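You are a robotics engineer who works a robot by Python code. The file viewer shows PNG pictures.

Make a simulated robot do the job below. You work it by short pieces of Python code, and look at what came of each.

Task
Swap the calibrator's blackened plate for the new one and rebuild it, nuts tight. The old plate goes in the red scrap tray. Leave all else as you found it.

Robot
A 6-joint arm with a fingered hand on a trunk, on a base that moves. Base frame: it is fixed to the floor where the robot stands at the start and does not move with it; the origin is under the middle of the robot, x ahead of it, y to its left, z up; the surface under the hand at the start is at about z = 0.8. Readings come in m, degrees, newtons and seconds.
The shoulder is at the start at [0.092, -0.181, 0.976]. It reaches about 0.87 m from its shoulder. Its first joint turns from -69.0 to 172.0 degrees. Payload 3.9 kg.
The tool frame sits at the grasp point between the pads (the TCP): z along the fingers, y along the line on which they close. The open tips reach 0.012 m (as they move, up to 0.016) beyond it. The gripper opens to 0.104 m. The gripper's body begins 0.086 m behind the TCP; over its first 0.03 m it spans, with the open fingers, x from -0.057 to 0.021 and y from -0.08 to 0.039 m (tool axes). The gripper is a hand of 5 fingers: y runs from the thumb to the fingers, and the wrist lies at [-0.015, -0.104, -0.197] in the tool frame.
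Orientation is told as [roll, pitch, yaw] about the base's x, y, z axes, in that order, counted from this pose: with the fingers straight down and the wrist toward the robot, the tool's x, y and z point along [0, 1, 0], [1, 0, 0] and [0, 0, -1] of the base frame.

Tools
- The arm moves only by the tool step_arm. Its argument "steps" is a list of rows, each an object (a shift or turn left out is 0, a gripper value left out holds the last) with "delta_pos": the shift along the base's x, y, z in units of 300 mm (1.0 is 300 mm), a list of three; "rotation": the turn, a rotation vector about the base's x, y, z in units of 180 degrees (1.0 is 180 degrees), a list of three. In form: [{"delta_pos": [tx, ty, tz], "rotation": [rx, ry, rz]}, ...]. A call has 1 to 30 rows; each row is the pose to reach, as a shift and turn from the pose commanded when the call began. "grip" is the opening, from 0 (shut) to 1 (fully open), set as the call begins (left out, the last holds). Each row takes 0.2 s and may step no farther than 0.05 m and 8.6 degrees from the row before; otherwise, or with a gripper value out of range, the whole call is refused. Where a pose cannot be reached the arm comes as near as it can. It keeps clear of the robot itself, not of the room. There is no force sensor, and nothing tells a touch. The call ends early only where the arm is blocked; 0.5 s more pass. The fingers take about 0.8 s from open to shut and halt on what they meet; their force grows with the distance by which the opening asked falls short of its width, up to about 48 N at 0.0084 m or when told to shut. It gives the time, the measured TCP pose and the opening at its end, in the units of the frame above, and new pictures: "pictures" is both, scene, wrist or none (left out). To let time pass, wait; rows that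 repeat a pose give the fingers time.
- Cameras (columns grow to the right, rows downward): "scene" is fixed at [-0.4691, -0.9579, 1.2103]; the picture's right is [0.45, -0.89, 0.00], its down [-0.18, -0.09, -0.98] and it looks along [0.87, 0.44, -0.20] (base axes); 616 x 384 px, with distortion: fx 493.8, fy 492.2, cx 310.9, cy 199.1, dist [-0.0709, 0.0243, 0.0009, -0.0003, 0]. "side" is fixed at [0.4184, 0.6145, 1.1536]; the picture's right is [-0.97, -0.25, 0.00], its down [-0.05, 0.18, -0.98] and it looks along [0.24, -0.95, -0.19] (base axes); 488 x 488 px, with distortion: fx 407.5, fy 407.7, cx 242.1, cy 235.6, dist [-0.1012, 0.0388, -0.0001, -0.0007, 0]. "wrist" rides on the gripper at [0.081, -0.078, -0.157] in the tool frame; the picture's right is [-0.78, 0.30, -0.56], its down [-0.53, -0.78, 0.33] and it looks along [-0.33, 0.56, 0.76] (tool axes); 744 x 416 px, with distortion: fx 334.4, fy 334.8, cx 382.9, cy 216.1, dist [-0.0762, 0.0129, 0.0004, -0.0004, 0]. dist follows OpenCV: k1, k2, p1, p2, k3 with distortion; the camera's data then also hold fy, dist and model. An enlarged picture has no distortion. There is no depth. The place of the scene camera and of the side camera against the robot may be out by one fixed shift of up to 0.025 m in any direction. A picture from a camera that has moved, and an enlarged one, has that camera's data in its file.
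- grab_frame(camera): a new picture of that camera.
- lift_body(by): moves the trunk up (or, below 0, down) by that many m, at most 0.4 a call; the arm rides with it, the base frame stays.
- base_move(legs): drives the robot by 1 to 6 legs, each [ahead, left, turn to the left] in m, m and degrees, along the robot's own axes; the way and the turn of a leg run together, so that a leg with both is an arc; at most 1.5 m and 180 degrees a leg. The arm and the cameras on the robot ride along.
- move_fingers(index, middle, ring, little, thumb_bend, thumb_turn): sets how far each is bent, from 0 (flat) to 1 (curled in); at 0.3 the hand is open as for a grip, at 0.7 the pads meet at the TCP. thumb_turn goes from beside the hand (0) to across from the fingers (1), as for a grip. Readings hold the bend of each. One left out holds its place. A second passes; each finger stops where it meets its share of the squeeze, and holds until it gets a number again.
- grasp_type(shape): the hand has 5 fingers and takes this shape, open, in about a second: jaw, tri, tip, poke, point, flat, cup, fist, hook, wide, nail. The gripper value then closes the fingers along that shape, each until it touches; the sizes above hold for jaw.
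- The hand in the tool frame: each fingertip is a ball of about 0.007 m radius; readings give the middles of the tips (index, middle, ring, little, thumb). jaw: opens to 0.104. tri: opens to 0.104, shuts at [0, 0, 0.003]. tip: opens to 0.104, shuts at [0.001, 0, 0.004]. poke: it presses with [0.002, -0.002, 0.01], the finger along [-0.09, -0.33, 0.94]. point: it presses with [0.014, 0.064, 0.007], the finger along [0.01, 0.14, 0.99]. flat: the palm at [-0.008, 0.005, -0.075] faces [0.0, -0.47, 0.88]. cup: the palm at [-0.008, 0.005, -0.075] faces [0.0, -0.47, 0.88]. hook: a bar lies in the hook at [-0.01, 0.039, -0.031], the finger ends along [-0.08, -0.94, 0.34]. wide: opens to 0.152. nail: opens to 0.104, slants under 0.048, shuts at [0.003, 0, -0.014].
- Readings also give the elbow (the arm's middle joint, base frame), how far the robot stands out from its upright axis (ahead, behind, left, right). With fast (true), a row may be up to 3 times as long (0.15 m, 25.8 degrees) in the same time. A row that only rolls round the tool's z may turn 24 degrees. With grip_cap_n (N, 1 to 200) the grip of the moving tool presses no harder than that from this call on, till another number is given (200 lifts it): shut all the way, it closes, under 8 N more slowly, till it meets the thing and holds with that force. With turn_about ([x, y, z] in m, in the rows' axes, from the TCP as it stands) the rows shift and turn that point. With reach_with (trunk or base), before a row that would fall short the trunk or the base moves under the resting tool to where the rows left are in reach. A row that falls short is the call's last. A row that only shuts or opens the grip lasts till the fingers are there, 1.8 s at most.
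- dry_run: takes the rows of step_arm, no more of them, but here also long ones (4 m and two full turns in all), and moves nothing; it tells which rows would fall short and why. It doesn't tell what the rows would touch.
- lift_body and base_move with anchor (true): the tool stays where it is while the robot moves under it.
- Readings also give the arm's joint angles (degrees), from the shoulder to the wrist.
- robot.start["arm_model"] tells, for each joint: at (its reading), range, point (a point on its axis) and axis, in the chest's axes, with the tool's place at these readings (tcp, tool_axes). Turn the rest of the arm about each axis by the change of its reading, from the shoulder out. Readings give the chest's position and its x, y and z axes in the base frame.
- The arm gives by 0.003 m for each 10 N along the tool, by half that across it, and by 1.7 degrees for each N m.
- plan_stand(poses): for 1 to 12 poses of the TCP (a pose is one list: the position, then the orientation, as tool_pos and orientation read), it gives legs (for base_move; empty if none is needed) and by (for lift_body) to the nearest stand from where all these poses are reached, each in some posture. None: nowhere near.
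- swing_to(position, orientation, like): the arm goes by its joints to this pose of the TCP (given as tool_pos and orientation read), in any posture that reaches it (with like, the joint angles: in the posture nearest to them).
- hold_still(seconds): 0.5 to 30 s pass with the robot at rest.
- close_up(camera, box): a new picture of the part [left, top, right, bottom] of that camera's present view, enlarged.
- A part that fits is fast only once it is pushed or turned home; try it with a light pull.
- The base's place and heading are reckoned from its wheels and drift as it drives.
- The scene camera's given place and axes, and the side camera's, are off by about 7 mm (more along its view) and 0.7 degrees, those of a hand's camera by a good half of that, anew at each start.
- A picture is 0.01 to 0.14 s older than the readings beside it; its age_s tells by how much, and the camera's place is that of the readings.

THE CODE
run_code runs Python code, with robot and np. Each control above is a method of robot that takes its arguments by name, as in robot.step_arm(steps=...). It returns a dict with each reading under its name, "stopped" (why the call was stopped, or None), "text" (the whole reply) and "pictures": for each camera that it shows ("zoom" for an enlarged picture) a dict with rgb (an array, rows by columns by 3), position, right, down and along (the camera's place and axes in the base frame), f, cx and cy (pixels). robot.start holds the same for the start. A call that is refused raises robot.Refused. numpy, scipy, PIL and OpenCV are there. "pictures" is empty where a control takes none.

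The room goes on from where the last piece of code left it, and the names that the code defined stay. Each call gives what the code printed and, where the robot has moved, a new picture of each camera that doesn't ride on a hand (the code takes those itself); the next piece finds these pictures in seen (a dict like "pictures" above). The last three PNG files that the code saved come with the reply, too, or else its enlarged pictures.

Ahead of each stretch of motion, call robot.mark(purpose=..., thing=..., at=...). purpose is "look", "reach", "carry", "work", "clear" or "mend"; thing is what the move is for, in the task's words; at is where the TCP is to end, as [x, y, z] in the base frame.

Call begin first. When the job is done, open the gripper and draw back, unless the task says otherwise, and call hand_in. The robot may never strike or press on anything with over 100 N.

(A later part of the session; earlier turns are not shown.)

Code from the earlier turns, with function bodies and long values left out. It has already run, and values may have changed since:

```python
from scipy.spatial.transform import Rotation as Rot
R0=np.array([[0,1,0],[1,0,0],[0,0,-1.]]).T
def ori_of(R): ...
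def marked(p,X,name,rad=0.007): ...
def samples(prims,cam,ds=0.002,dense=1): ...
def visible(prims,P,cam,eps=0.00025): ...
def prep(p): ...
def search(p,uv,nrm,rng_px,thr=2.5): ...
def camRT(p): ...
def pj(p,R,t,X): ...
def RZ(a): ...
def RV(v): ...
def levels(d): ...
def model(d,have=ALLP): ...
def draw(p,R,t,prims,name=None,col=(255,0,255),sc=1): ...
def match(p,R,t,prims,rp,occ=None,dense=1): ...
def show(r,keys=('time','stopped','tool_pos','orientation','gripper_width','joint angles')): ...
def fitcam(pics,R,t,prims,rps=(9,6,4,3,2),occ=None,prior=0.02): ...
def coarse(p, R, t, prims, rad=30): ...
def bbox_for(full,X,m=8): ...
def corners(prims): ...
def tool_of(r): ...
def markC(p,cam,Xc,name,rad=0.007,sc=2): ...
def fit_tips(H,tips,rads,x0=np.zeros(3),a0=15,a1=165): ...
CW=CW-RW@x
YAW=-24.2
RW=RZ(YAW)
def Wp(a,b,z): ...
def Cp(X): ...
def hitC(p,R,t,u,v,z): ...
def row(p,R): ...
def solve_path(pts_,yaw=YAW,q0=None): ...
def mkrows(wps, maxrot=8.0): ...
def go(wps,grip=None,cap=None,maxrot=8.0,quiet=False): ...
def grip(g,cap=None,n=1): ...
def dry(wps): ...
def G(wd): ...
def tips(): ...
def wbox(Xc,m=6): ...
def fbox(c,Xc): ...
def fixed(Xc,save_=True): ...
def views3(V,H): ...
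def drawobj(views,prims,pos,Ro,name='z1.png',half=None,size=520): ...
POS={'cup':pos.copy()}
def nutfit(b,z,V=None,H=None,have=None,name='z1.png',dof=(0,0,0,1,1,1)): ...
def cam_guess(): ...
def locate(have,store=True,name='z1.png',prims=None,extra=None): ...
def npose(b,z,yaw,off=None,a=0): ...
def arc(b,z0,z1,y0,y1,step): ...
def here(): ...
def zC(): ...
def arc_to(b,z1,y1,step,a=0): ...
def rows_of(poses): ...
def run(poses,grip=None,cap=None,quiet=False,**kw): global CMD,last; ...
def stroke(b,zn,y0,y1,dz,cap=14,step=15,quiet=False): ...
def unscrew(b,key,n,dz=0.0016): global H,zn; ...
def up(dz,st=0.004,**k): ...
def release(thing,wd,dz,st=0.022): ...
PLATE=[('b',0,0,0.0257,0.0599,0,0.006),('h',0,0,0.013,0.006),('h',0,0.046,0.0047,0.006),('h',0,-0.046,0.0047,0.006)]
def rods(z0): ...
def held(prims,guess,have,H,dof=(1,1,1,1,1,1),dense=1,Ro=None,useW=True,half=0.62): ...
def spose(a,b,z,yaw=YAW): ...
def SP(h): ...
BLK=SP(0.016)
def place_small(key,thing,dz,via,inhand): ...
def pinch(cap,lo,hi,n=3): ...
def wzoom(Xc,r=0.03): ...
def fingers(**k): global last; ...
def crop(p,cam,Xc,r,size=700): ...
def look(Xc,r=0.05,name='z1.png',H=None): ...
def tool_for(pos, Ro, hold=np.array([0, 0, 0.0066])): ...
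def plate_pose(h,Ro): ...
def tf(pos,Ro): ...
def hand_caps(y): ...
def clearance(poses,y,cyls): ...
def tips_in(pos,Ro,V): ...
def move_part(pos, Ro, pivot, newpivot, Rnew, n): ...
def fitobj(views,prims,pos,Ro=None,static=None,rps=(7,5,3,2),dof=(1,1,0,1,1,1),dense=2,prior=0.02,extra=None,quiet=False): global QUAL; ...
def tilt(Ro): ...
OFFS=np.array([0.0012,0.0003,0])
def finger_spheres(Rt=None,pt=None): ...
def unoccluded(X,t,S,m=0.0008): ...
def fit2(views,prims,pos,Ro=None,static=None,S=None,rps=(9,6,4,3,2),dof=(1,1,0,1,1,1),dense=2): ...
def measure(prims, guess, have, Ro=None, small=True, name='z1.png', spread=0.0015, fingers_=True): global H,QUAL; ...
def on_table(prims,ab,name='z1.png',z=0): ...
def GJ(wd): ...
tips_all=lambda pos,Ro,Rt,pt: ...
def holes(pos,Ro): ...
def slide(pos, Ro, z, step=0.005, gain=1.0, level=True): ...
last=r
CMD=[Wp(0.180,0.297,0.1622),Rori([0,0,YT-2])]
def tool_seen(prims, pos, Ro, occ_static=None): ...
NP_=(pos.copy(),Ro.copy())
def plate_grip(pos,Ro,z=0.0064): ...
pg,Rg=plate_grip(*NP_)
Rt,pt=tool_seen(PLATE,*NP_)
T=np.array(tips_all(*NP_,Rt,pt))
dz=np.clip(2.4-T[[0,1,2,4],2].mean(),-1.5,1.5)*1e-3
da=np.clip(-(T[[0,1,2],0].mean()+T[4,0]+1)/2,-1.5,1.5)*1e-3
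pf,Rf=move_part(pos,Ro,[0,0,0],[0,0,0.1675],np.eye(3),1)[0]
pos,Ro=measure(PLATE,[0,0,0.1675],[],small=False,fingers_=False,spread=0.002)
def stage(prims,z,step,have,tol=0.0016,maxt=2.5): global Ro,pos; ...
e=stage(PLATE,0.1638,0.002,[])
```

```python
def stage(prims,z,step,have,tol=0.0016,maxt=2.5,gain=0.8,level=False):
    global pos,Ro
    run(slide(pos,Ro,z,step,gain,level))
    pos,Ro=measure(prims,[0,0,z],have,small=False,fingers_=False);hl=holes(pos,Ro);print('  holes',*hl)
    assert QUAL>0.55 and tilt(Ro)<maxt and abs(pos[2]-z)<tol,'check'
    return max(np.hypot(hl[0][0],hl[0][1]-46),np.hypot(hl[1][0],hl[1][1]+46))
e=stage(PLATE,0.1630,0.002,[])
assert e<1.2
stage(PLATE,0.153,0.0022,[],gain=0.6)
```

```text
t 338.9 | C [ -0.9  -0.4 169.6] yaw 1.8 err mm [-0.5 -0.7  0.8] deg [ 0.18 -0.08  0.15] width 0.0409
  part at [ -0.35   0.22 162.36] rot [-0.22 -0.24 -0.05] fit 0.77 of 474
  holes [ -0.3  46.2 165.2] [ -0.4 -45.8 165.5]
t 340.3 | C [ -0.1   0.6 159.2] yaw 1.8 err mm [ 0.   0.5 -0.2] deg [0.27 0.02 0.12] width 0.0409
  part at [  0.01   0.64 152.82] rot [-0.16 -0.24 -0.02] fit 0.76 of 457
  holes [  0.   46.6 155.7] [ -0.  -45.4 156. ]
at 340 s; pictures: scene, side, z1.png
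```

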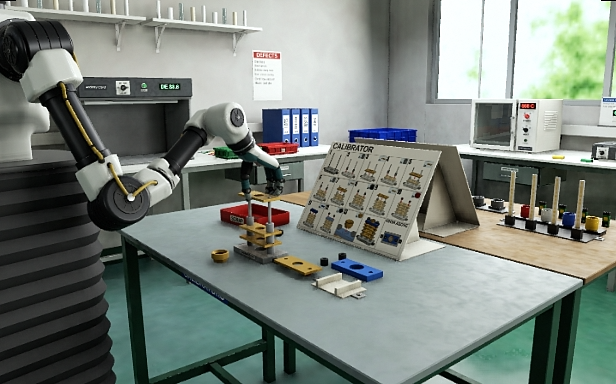

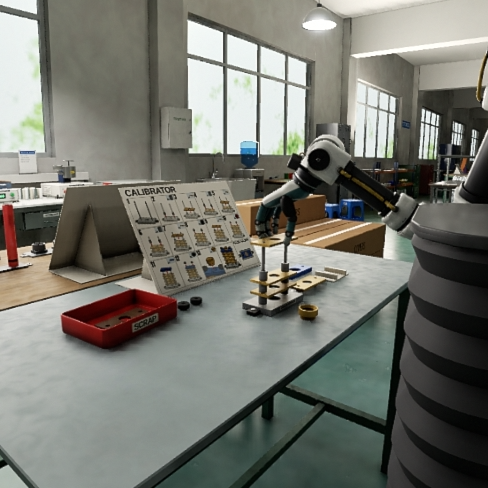

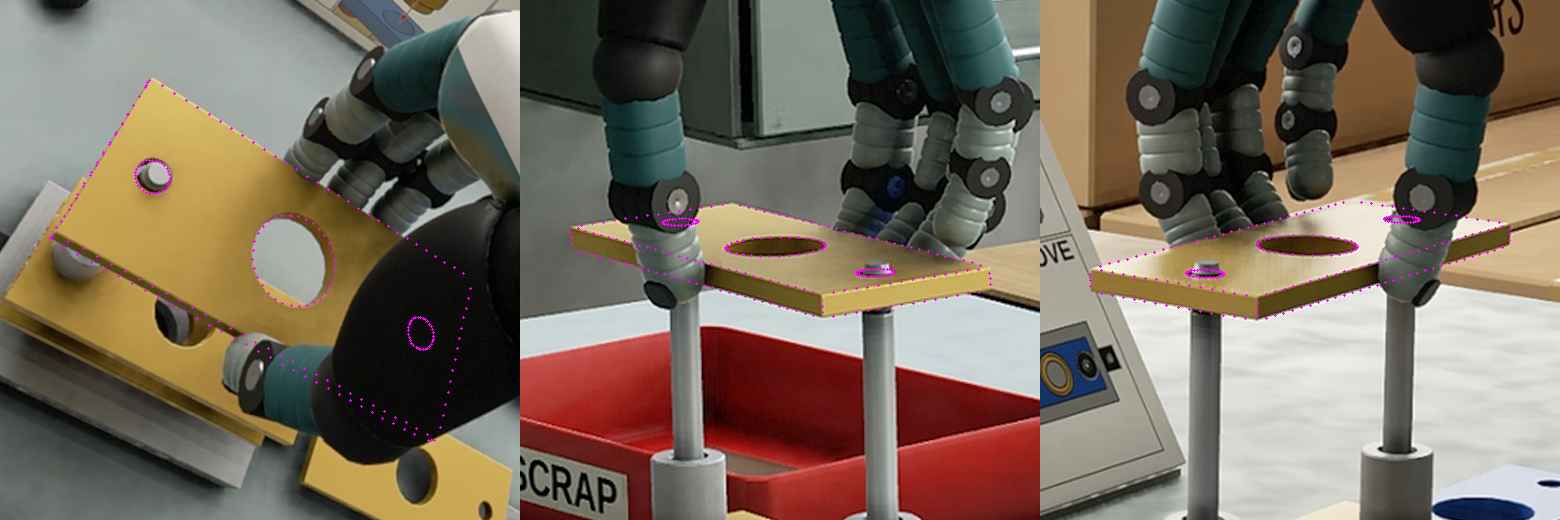

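```python
stage(PLATE,0.122,0.006,[])
stage(PLATE,0.0940,0.0048,[])
H=look([0,0,0.125],0.07,'z2.png')
```

```text
t 341.9 | C [ -1.1   0.3 128.5] yaw 1.8 err mm [-0.9  0.7 -0.1] deg [0.27 0.02 0.11] width 0.0409
  part at [  0.06  -0.1  121.74] rot [-0.39 -0.2  -0.4 ] fit 0.77 of 435
  holes [  0.4  45.9 124.4] [ -0.3 -46.1 125.1]
t 343.6 | C [ -0.8  -0.5 102.7] yaw 1.8 err mm [-0.6 -0.2  1.9] deg [ 0.17  0.02 -0.21] width 0.0408
  part at [ 0.43 -0.37 94.79] rot [-0.4  -0.23 -0.42] fit 0.80 of 435
  holes [ 0.8 45.7 97.5] [  0.1 -46.3  98.1]
at 344 s; pictures: scene, side, z1.png, z2.png
```

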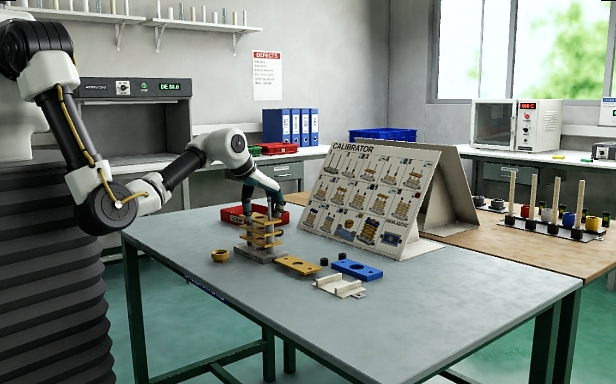

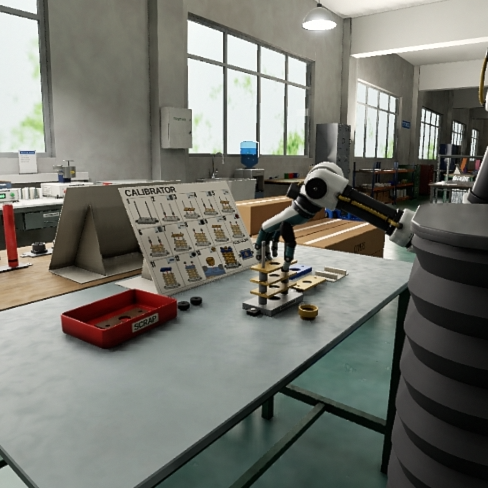

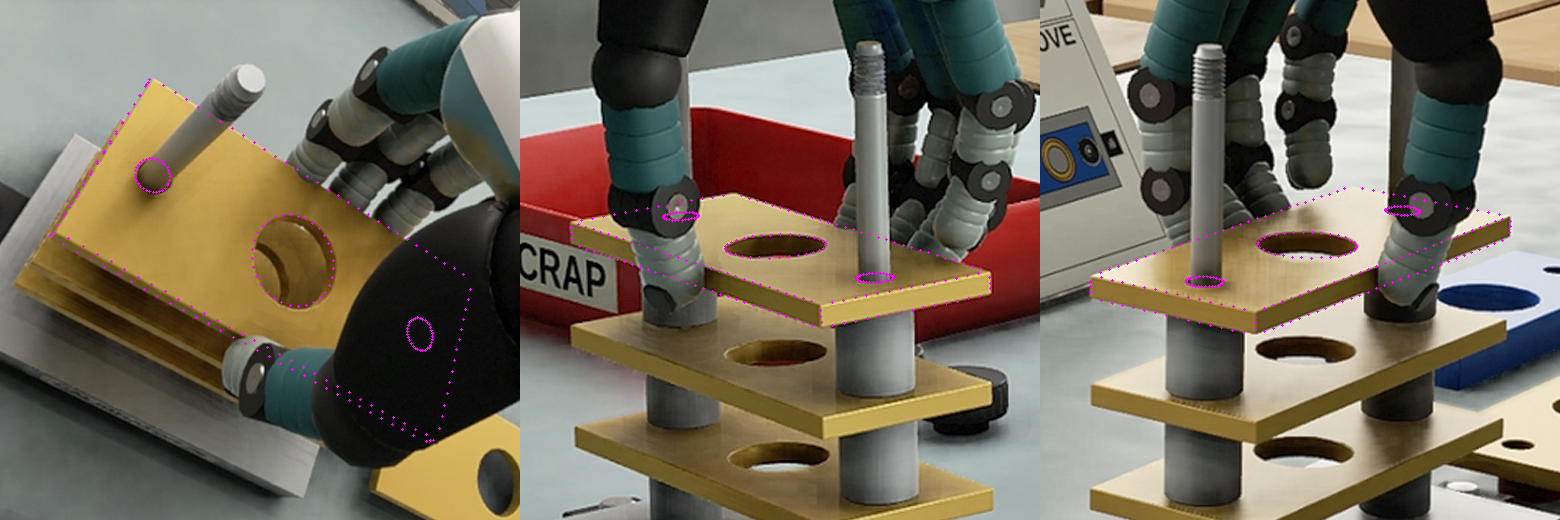

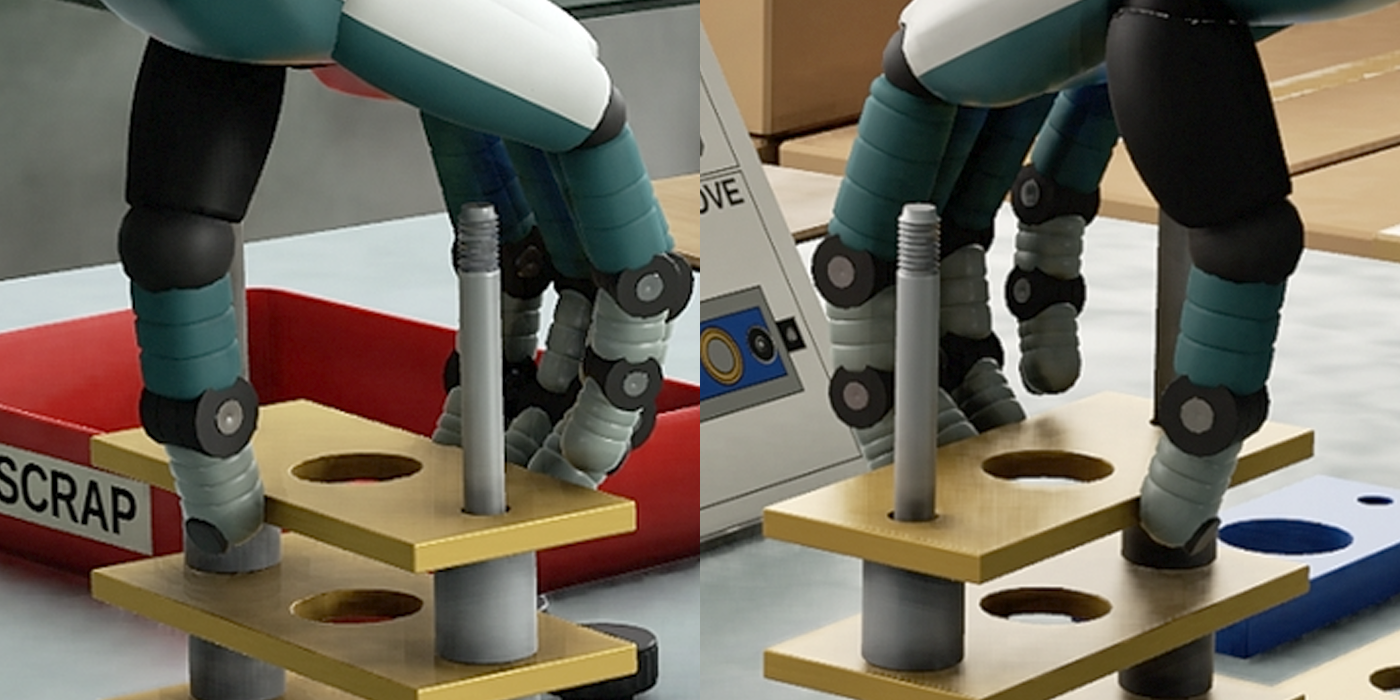

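```python
p=CMD[0].copy();robot.mark(purpose='clear',thing='new plate',at=Wp(0,0,0.19).tolist())
run([(p-[0,0,0.0005],CMD[1])]*2+mkrows([(p+[0,0,0.008],CMD[1],0.008),(Wp(0,0,0.19),YAW,0.022)]),grip=GJ(0.066))
HAVE=['p3']
pos,Ro=measure(PLATE,[0,0,0.094],[],small=False,fingers_=False,name=None)
assert abs(pos[2]-0.0941)<0.0004 and tilt(Ro)<0.3
def fetch(key,thing,via,z,wd=0.032,prims=None):
    global GP
    a,b=POS[key][:2];pS=spose(a,b,z);robot.mark(purpose='reach',thing=thing,at=pS.tolist())
    go(via+[(pS+[0,0,0.04],YAW,0.03),(pS+[0,0,0.010],YAW,0.015),(pS,YAW,0.005)],grip=G(wd))
    R,t=cam_guess();p=wzoom([a,b,0.01],0.035)
    best=max((fit2([(p,R,t)],prims,[a+d[0]*0.0015,b+d[1]*0.0015,-0.00015],None,None,finger_spheres(*tool_of(last)),dof=(0,0,0,1,1,0),rps=(12,8,5,3,2)) for d in((0,0),(1,0),(-1,0),(0,1),(0,-1))),key=lambda r:r[2])
    drawobj([(p,R,t)],prims,best[0],np.eye(3),'z2.png',half=1.8)
    Rt,pt=tool_of(last);ih=Rt.T@(Wp(*best[0])-pt);print('  part in tool',(ih*1e3).round(1),'fit %.2f'%best[2]);return ih,best[2]
robot.mark(purpose='reach',thing='left black spacer',at=spose(*POS['kL'][:2],0.0158).tolist())
last=robot.grasp_type(shape='tri')
ih,q=fetch('kL','left black spacer',[(Wp(0.05,-0.07,0.19),YAW,0.03),(Wp(0.072,-0.16,0.15),YAW,0.035)],0.0158,prims=BLK)
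```

```text
t 346.2 | C [  0.8   0.1 188.9] yaw 0.0 err mm [ 0.8  0.1 -1.1] deg [-0. -0.  0.] width 0.0652
  part at [ 0.33 -0.35 94.17] rot [ 0.02 -0.11 -0.3 ] fit 0.94 of 434
t 350.4 | C [  75.6 -170.2   16.6] yaw -0.1 err mm [ 1.  -1.2  0.8] deg [-0.1 -0.1 -0.1] width 0.0317
  part in tool [ 0.9  1.  16.7] fit 0.60
at 350 s; pictures: scene, side, z2.png
```

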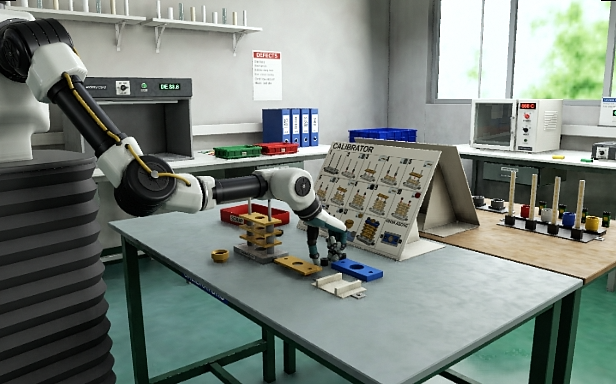

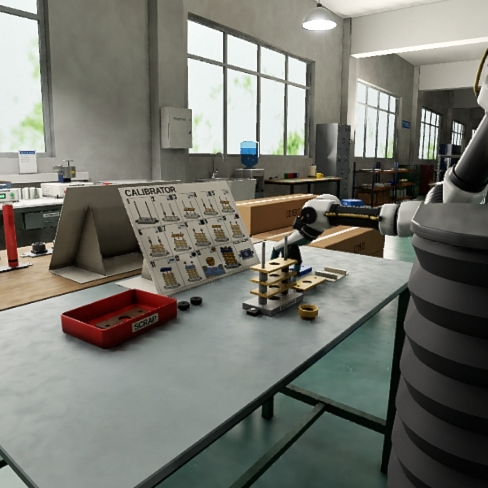

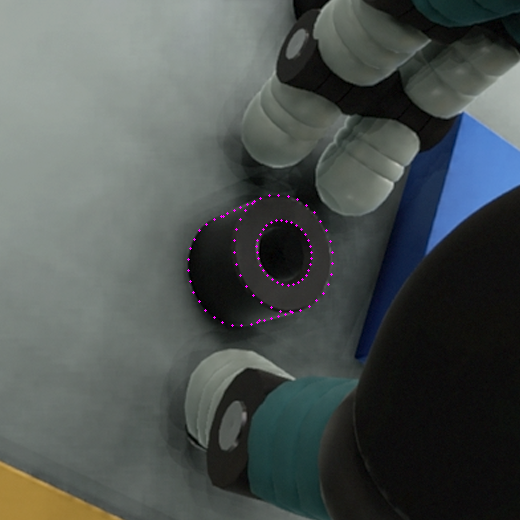

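```python
def to_rod(thing,b,prims,zhold,via,zend):
    global pos,Ro
    robot.mark(purpose='carry',thing=thing,at=spose(0,b,zend+zhold).tolist())
    pf=spose(0,b,0.1675+zhold)
    go([(CMD[0]+[0,0,0.008],YAW,0.004)]+via+[(pf+[0,0,0.014],YAW,0.025),(pf+[0,0,0.004],YAW,0.005),(pf,YAW,0.002)]);print(tips())
    pos,Ro=measure(prims,[0,b,0.1675],HAVE)
def sstage(prims,b,z,step,gain=0.8,rgain=0.7,tol=0.0016,chk=True):
    global pos,Ro
    n=max(2,int(np.ceil(abs(z-pos[2])/step)));rv=Rot.from_matrix(Ro).as_rotvec()*[1,1,0]
    if np.degrees(np.linalg.norm(rv))<1.5:rv*=0
    Rn=RV(-rgain*rv)@Ro;tg=np.array([pos[0]*(1-gain),b+(pos[1]-b)*(1-gain),pos[2]]);m=2;first=move_part(pos,Ro,[0,0,0],tg,Rn,m)
    run([(first[min(k,m-1)][0]+[0,0,(z-pos[2])*(k+1)/n],first[min(k,m-1)][1]) for k in range(n)])
    pos,Ro=measure(prims,[tg[0],tg[1],z],HAVE,Ro=Rn,spread=0.001)
    if chk:assert QUAL>0.55 and abs(pos[2]-z)<tol,'check'
    return np.hypot(pos[0],pos[1]-b)*1e3
pinch(9,0.006,0.017)
to_rod('left black spacer',0.046,BLK,0.0158,[(Wp(0.074,-0.16,0.15),YAW,0.035),(Wp(0.05,-0.06,0.196),YAW,0.03)],0.100)
```

```text
t 352.1 | C [  75.5 -170.1   16.8] yaw -0.1 err mm [ 1.  -1.1  1. ] deg [-0.1 -0.1 -0.1] width 0.0109
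[[10.0, 13.7, 3.6], [-9.9, 9.4, 2.2], [-24.4, -7.6, -60.9], [-36.6, -6.7, -66.6], [0.7, -13.4, 1.8]]
t 356.5 | C [ -1.8  43.4 183.1] yaw -0.1 err mm [-1.5 -1.4 -0.2] deg [-0.1 -0.1 -0.1] width 0.0097
[[8.7, 14.1, 4.2], [-9.9, 9.4, 2.2], [-24.8, -3.8, -66.4], [-36.8, -6.1, -70.1], [0.3, -13.0, 2.2]]
  part at [  0.23  47.36 168.46] rot [-2.71  2.28 -0.04] fit 0.89 of 173
at 356 s; pictures: scene, side, z1.png
```

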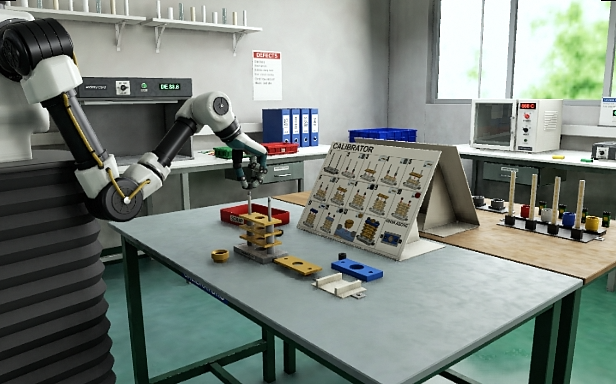

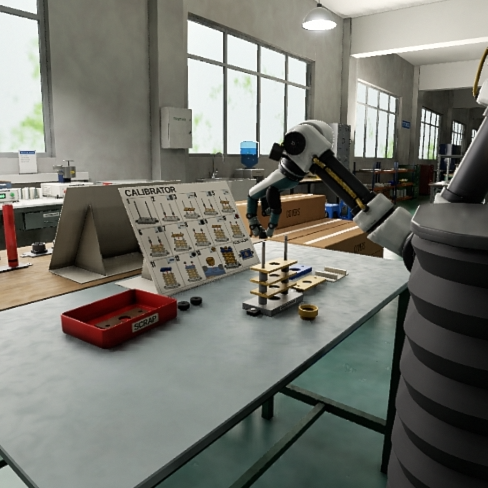

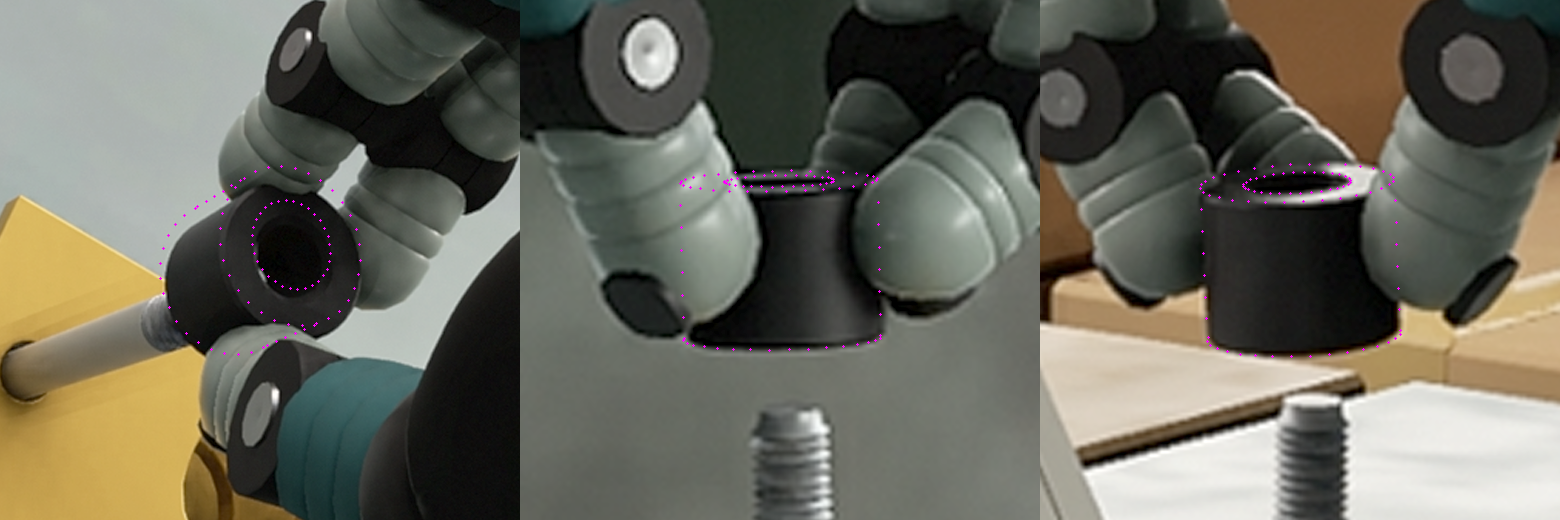

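```python
def thread(prims,b,zend):
    e=sstage(prims,b,0.1637,0.0025)
    if e>1.2:e=sstage(prims,b,0.1630,0.002)
    assert e<1.3
    sstage(prims,b,0.149,0.003,gain=0.6,rgain=0)
    sstage(prims,b,zend+0.0004,0.007,gain=0.6,rgain=0)
thread(BLK,0.046,0.100)
```

```text
t 357.3 | C [ -1.3  42.9 180. ] yaw -0.1 err mm [-0.4 -0.3  1.6] deg [ 0.   -0.   -0.07] width 0.0097
  part at [ -1.02  46.58 164.14] rot [-1.08  1.03 -0.04] fit 0.85 of 186
t 358.9 | C [  0.8  41.2 162.9] yaw 0.0 err mm [ 1.1 -1.6 -0.4] deg [-0.1   0.1   0.02] width 0.0105
  part at [ -0.1   45.9  148.78] rot [ 1.02  1.83 -0.01] fit 0.90 of 186
t 360.7 | C [  0.1  42.6 116.5] yaw 0.0 err mm [ 0.3 -0.4  1.6] deg [-0.1   0.1   0.02] width 0.0101
  part at [  0.45  46.54 100.52] rot [ 0.71  0.41 -0.  ] fit 0.76 of 171
at 361 s; pictures: scene, side, z1.png
```

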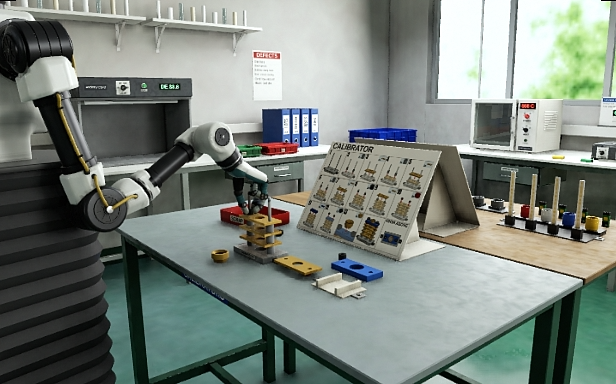

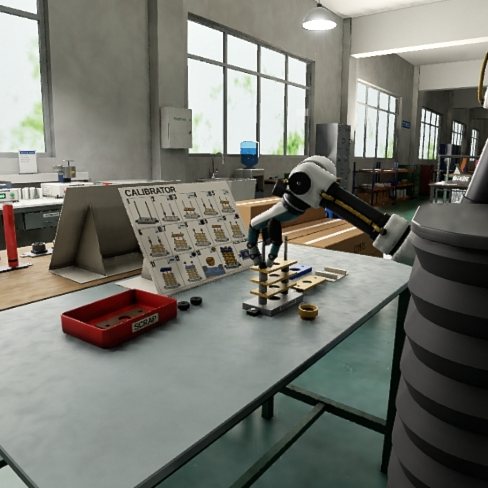

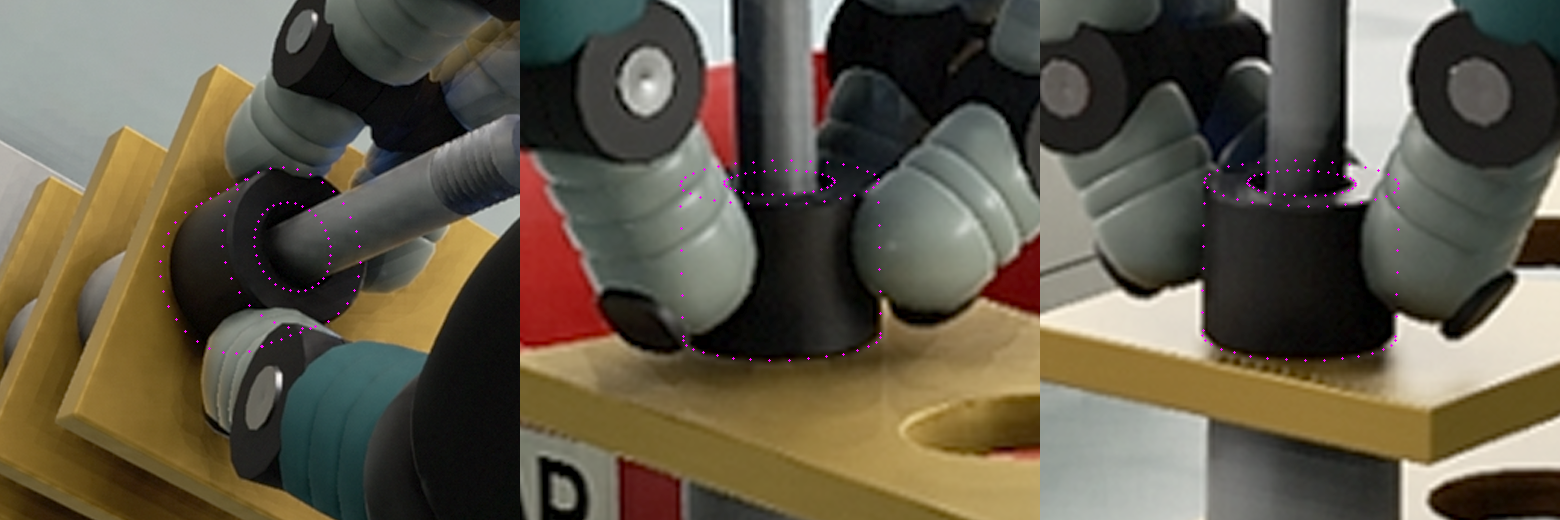

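```python
def leave_rod(thing,wd=0.032):
    p=CMD[0].copy();top=p.copy();top[2]=CW[2]+0.186;robot.mark(purpose='clear',thing=thing,at=top.tolist())
    run(here()+mkrows([(p+[0,0,0.007],CMD[1],0.007),(top,YAW,0.022)]),grip=G(wd))
leave_rod('left black spacer');HAVE.append('kL')
pos,Ro=measure(BLK,[0,0.046,0.100],['p3'],name=None)
assert abs(pos[2]-0.1001)<0.0006
ih,q=fetch('kR','right black spacer',[(Wp(0.065,-0.04,0.192),YAW,0.035),(Wp(0.125,-0.155,0.14),YAW,0.035)],0.0158,prims=BLK)
assert q>0.45 and np.linalg.norm(ih[:2]-OFFS[:2])<0.003
pinch(9,0.006,0.017)
to_rod('right black spacer',-0.046,BLK,0.0158,[(Wp(0.125,-0.155,0.14),YAW,0.035),(Wp(0.06,-0.095,0.194),YAW,0.03)],0.100)
assert QUAL>0.6
thread(BLK,-0.046,0.100)
```

```text
t 363.1 | C [ -0.1  42.4 186.5] yaw 0.0 err mm [ 0.1 -0.6  0.5] deg [ 0.  -0.1 -0. ] width 0.0319
  part at [  0.27  46.65 100.23] rot [ 0.59  0.32 -0.  ] fit 0.85 of 338
t 366.5 | C [ 136.  -169.3   16.5] yaw 0.0 err mm [ 1.3 -0.2  0.7] deg [ 0.1 -0.1  0. ] width 0.0319
  part in tool [ 1.7  0.3 16.7] fit 0.53
t 368.7 | C [ 134.4 -170.4   15.6] yaw 0.0 err mm [-0.3 -1.2 -0.2] deg [ 0.  -0.1  0. ] width 0.0109
[[8.7, 10.7, 3.6], [-8.3, 10.0, 2.2], [-24.6, -6.1, -64.0], [-35.7, -6.4, -69.0], [0.2, -14.6, 3.4]]
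t 372.8 | C [ -1.3 -47.9 184.2] yaw 0.0 err mm [-1.  -0.7  0.9] deg [ 0.  -0.1  0. ] width 0.0095
[[8.7, 10.7, 3.6], [-8.7, 10.7, 4.3], [-25.1, -4.1, -65.9], [-36.7, -5.2, -70.7], [-1.5, -14.3, 3.1]]
  part at [ -2.51 -45.24 169.2 ] rot [3.6  4.76 0.11] fit 0.67 of 184
t 373.8 | C [  1.3 -49.1 178.4] yaw 0.0 err mm [ 0.4 -1.9  0.4] deg [ 0.02 -0.17 -0.07] width 0.0103
  part at [  0.16 -47.35 163.95] rot [-0.67 -0.61  0.05] fit 0.84 of 177
t 374.7 | C [  0.6 -46.7 177.1] yaw 0.0 err mm [-0.1 -0.6  0.1] deg [ 0.02  0.03 -0.07] width 0.0103
  part at [  0.03 -46.2  162.73] rot [-1.02 -1.38  0.04] fit 0.82 of 178
t 376.1 | C [ -0.3 -47.1 163.8] yaw 0.0 err mm [-1.  -1.1  0.5] deg [ 0.02  0.03 -0.07] width 0.0103
  part at [  0.05 -45.58 149.06] rot [-0.25 -0.81  0.04] fit 0.83 of 172
t 377.9 | C [  0.1 -45.6 115.2] yaw 0.0 err mm [-0.6  0.7  0.6] deg [ 0.02  0.03 -0.07] width 0.0103
  part at [  0.7  -46.05 100.61] rot [-0.44 -2.16  0.02] fit 0.78 of 147
at 378 s; pictures: scene, side, z2.png, z1.png
```

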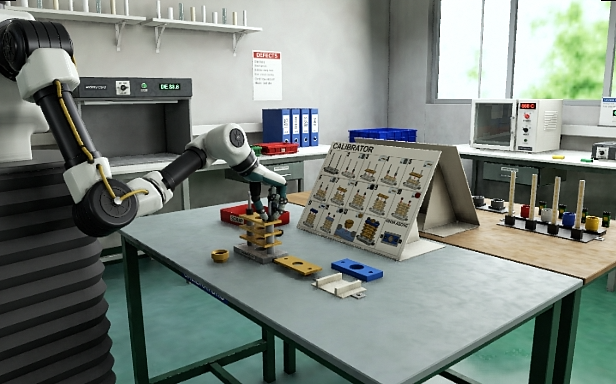

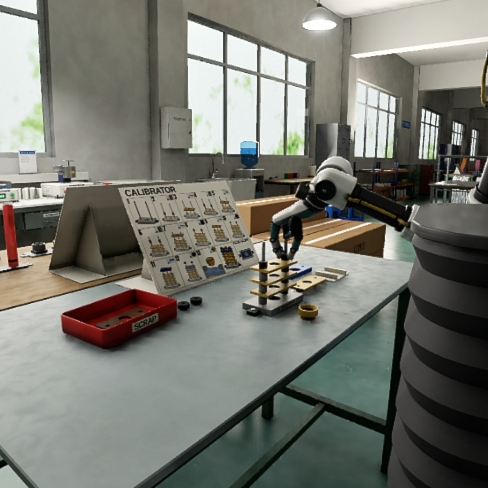

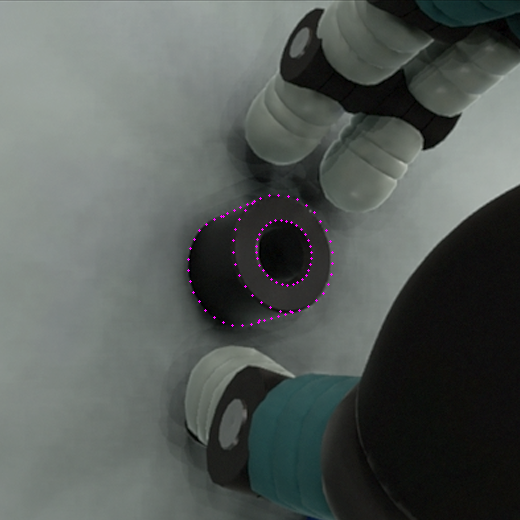

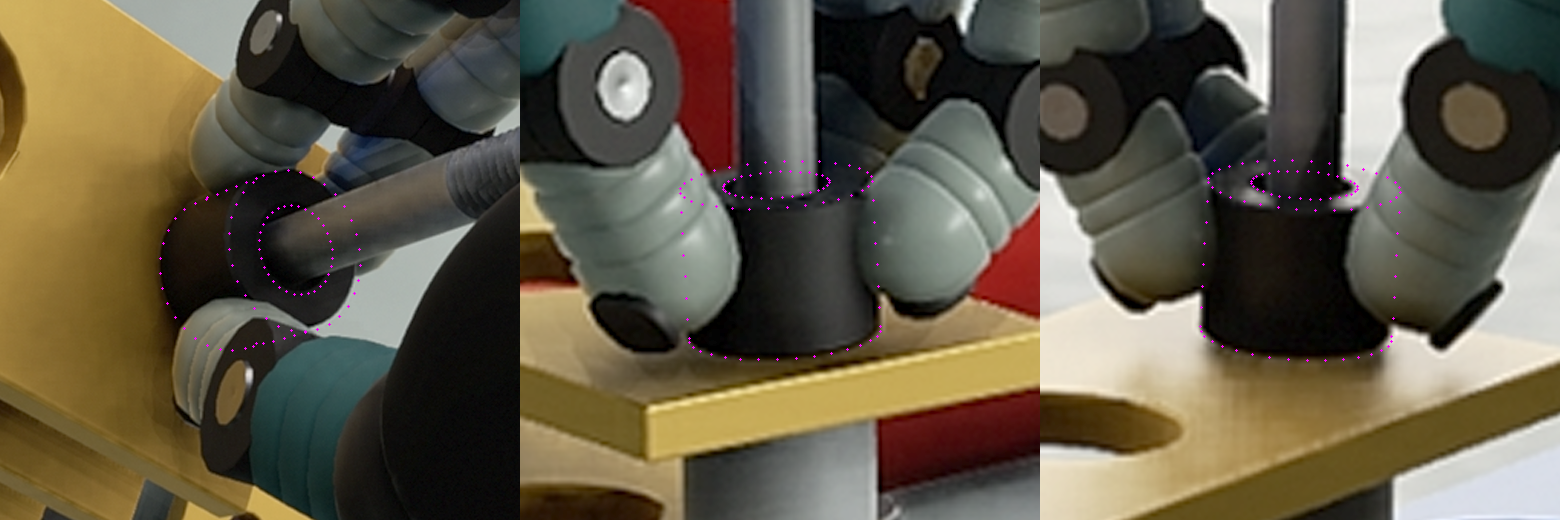

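```python
leave_rod('right black spacer');HAVE.append('kR')
pos,Ro=measure(BLK,[0,-0.046,0.100],['p3'],name=None)
assert abs(pos[2]-0.1001)<0.0006
P4=measure(PLATE,POS['p4'][0],HAVE,small=False,fingers_=False,name=None)
pg,Rg=plate_grip(*P4)
robot.mark(purpose='reach',thing='top brass plate',at=pg.tolist())
last=robot.grasp_type(shape='jaw')
go([(Wp(0.025,-0.125,0.18),YAW,0.028),(Wp(0.015,-0.15,0.11),Rg,0.035),(pg+[0,0,0.035],Rg,0.03),(pg+[0,0,0.008],Rg,0.014),(pg,Rg,0.004)],grip=GJ(0.066),cap=35);print(tips())
Rt,pt=tool_seen(PLATE,*P4);T=np.array(tips_all(*P4,Rt,pt));print(T.tolist())
dz=np.clip(2.4-T[[0,1,2,4],2].mean(),-1.5,1.5)*1e-3;da=np.clip(-(T[[0,1,2],0].mean()+T[4,0]+1)/2,-1.5,1.5)*1e-3;db=np.clip(0.6-T[4,1],-1.5,1.5)*1e-3;print(dz,da,db)
```

```text
t 380.9 | C [  1.1 -46.2 186.3] yaw -0.1 err mm [ 0.4 -0.   0.3] deg [ 0.2 -0.2 -0.1] width 0.0326
  part at [  0.05 -45.35 100.25] rot [0.53 0.24 0.  ] fit 0.86 of 337
  part at [  -0.31 -158.21   11.82] rot [0.07 0.06 0.01] fit 0.88 of 458
t 384.6 | C [  -0.7 -157.7   18.5] yaw 0.2 err mm [-0.8 -0.6  0.3] deg [-0.1  -0.    0.19] width 0.0649
[[5.8, 39.5, 3.7], [-10.8, 40.4, 4.3], [-27.3, 41.0, 0.1], [-42.0, 41.4, -11.8], [-0.6, -39.7, 3.4]]
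  seen tool in C [  -0.8 -157.3   16.7] vs cmd [-0.9 -0.3 -1.5] [-0.1  -0.    0.54] fit 0.78 of 159
[[39.0, 7.4, 1.6], [40.0, -9.2, -0.1], [40.8, -25.9, 3.0], [41.3, -41.4, 13.9], [-40.2, 0.2, 1.4]]
0.0009249999999999998 -0.0003666666666666636 0.00039999999999999996
at 385 s; pictures: scene, side, z1.png
```

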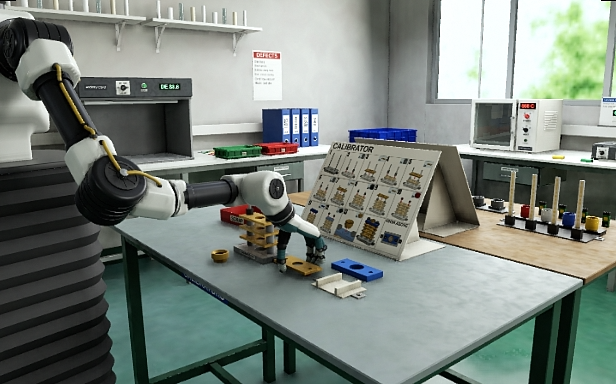

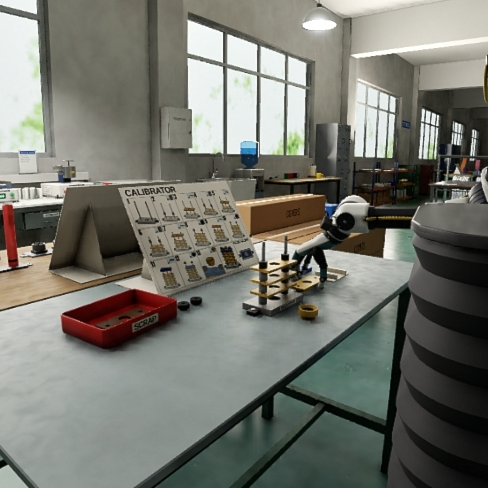

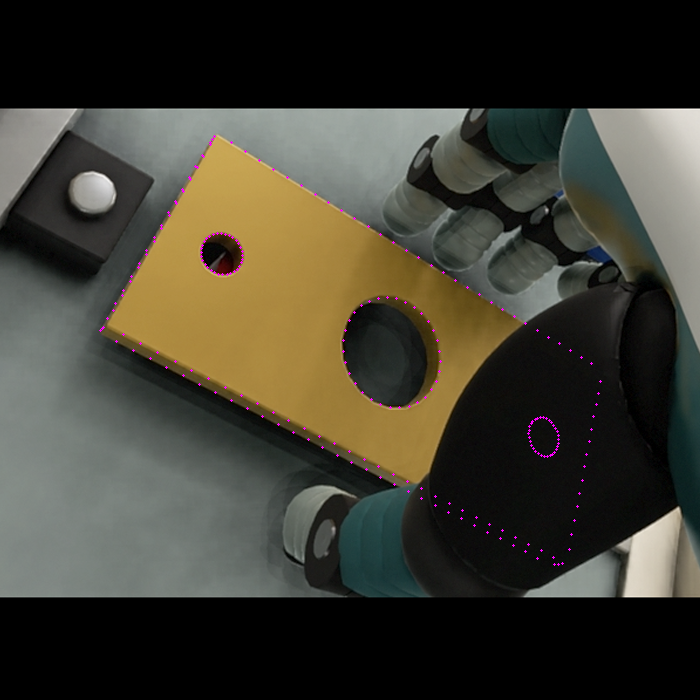

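```python
run([(CMD[0]+RW@[0,db,0.0005],CMD[1])]*5,grip=GJ(0.036),cap=35);print(tips())
assert 0.037<last['gripper_width']<0.052
robot.mark(purpose='carry',thing='top brass plate',at=Wp(0,0.001,0.122).tolist())
go([(CMD[0]+[0,0,0.010],CMD[1],0.0034)]);print(tips())
pos,Ro=measure(PLATE,P4[0]+[0,0,0.010],HAVE,small=False,fingers_=False,spread=0.002,name='z2.png')
assert QUAL>0.6 and tilt(Ro)<1.5
pf,Rf=move_part(pos,Ro,[0,0,0],[0,0,0.1668],np.eye(3),1)[0];print(Cp(pf),ori_of(Rf))
go([(Wp(0.006,-0.157,0.06),Rf,0.016),(Wp(0.03,-0.152,0.17),Rf,0.024),(Wp(0.025,-0.12,0.191),Rf,0.02),(Wp(0.005,-0.02,0.19),Rf,0.022),(pf+[0,0,0.013],Rf,0.012),(pf+[0,0,0.003],Rf,0.005),(pf,Rf,0.0015)]);print(tips())
pos,Ro=measure(PLATE,[0,0,0.1675],HAVE,small=False,fingers_=False,spread=0.002);print('  holes',*holes(pos,Ro))
```

```text
t 386.8 | C [  -0.4 -157.1   18.8] yaw 0.2 err mm [-0.5 -0.5  0.1] deg [-0.1  -0.    0.19] width 0.0414
[[5.6, 31.1, 3.9], [-10.8, 30.7, 4.1], [-26.7, 30.0, -0.6], [-42.4, 26.7, -12.1], [0.0, -29.9, 3.0]]
t 388.2 | C [   0.3 -156.    28.3] yaw 0.1 err mm [ 0.2  0.6 -0.4] deg [-0.2   0.1   0.09] width 0.0406
[[5.6, 31.1, 3.9], [-10.8, 30.7, 4.1], [-28.4, 29.4, -0.9], [-42.4, 26.7, -12.1], [-0.4, -29.6, 3.1]]
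  part at [   0.06 -157.65   22.16] rot [-0.3  -0.22 -1.78] fit 0.72 of 454
[0.     0.001  0.1734] [  4.3019   0.2111 -22.414 ]
t 392.6 | C [  0.1   0.7 173.4] yaw 1.6 err mm [ 0.  -0.3  0. ] deg [-0.11  0.29 -0.19] width 0.0404
[[5.6, 31.1, 3.9], [-10.8, 30.7, 4.1], [-27.2, 31.7, 0.1], [-42.4, 26.7, -12.1], [-0.4, -29.6, 3.1]]
  part at [  0.63   0.37 166.45] rot [-0.52  0.26 -0.39] fit 0.76 of 474
  holes [  1.   46.4 169. ] [  0.3 -45.6 169.9]
at 393 s; pictures: scene, side, z2.png, z1.png
```

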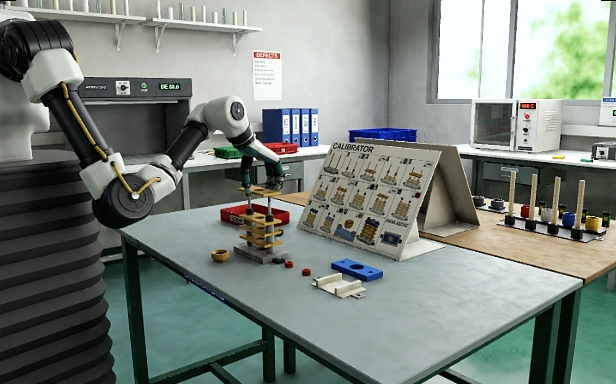

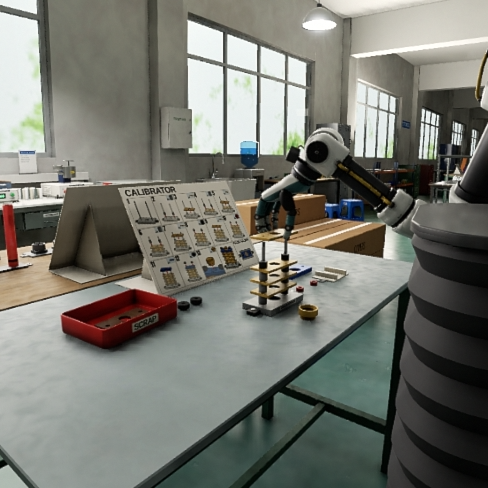

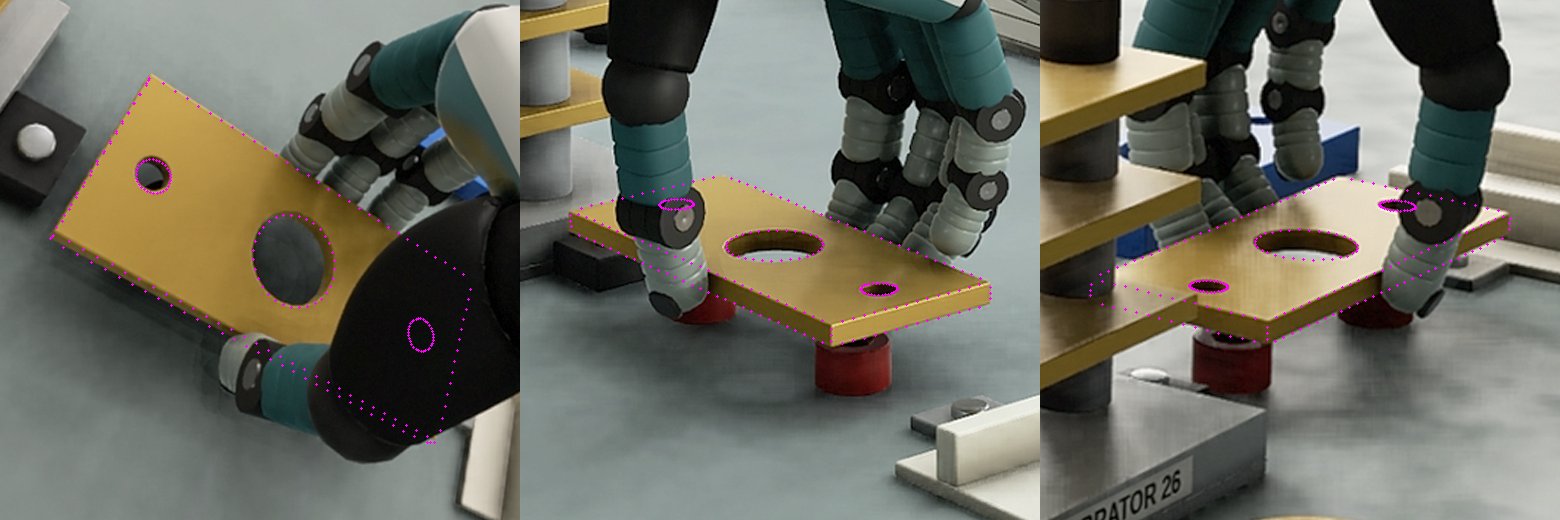

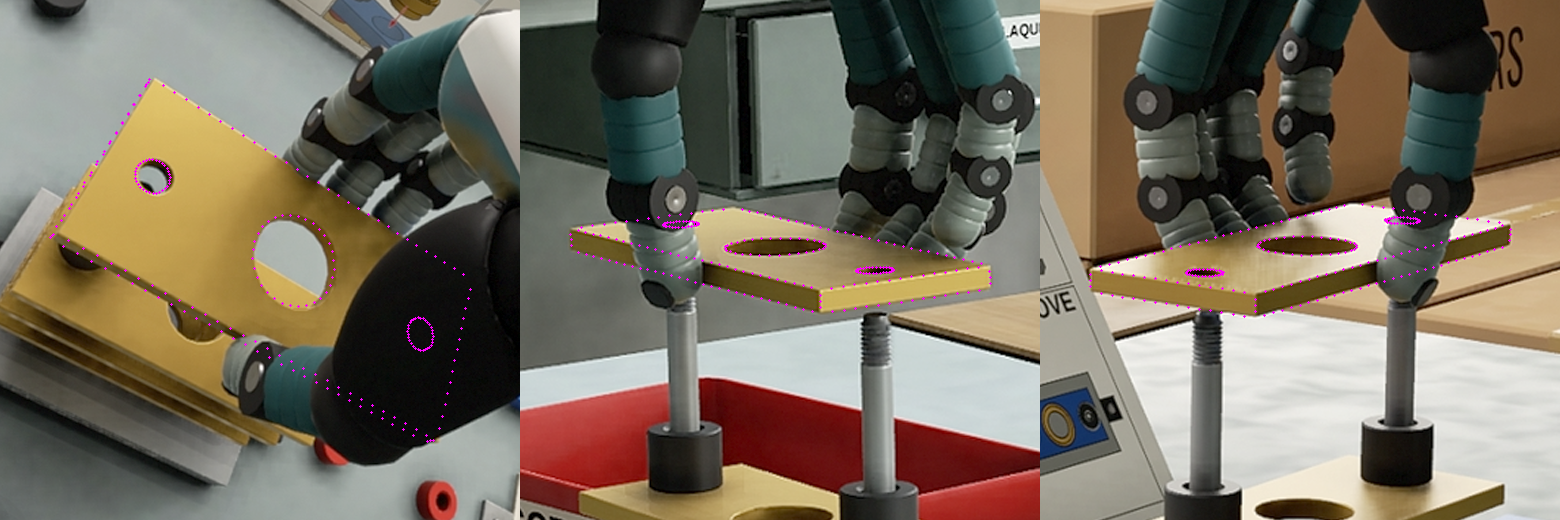

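```python
e=stage(PLATE,0.1633,0.002,HAVE,gain=0.7)
if e>1.2:e=stage(PLATE,0.1628,0.002,HAVE,gain=0.7)
assert e<1.2
stage(PLATE,0.153,0.0022,HAVE,gain=0.6)
stage(PLATE,0.1158,0.0055,HAVE)
```

```text
t 393.5 | C [  1.    0.1 169.6] yaw 2.0 err mm [ 1.4 -0.6 -0.6] deg [-0.01  0.29 -0.06] width 0.0404
  part at [  0.31  -0.54 162.78] rot [-0.48  0.25  0.1 ] fit 0.78 of 474
  holes [  0.2  45.5 165.4] [  0.4 -46.5 166.2]
t 394.8 | C [ -0.4   0.3 160.6] yaw 2.0 err mm [ 0.2 -0.7  0.2] deg [-0.01  0.29  0.  ] width 0.0404
  part at [  0.03  -0.02 153.62] rot [-0.51  0.27  0.05] fit 0.75 of 474
  holes [  0.   46.  156.2] [  0.1 -46.  157. ]
t 396.6 | C [  0.1   0.3 121.7] yaw 2.0 err mm [ 0.8 -0.8 -0.9] deg [-0.01  0.29  0.04] width 0.0404
  part at [  0.23   0.73 116.21] rot [-0.05  0.15  0.01] fit 0.82 of 433
  holes [  0.2  46.7 119.2] [  0.3 -45.3 119.3]
at 397 s; pictures: scene, side, z1.png
```

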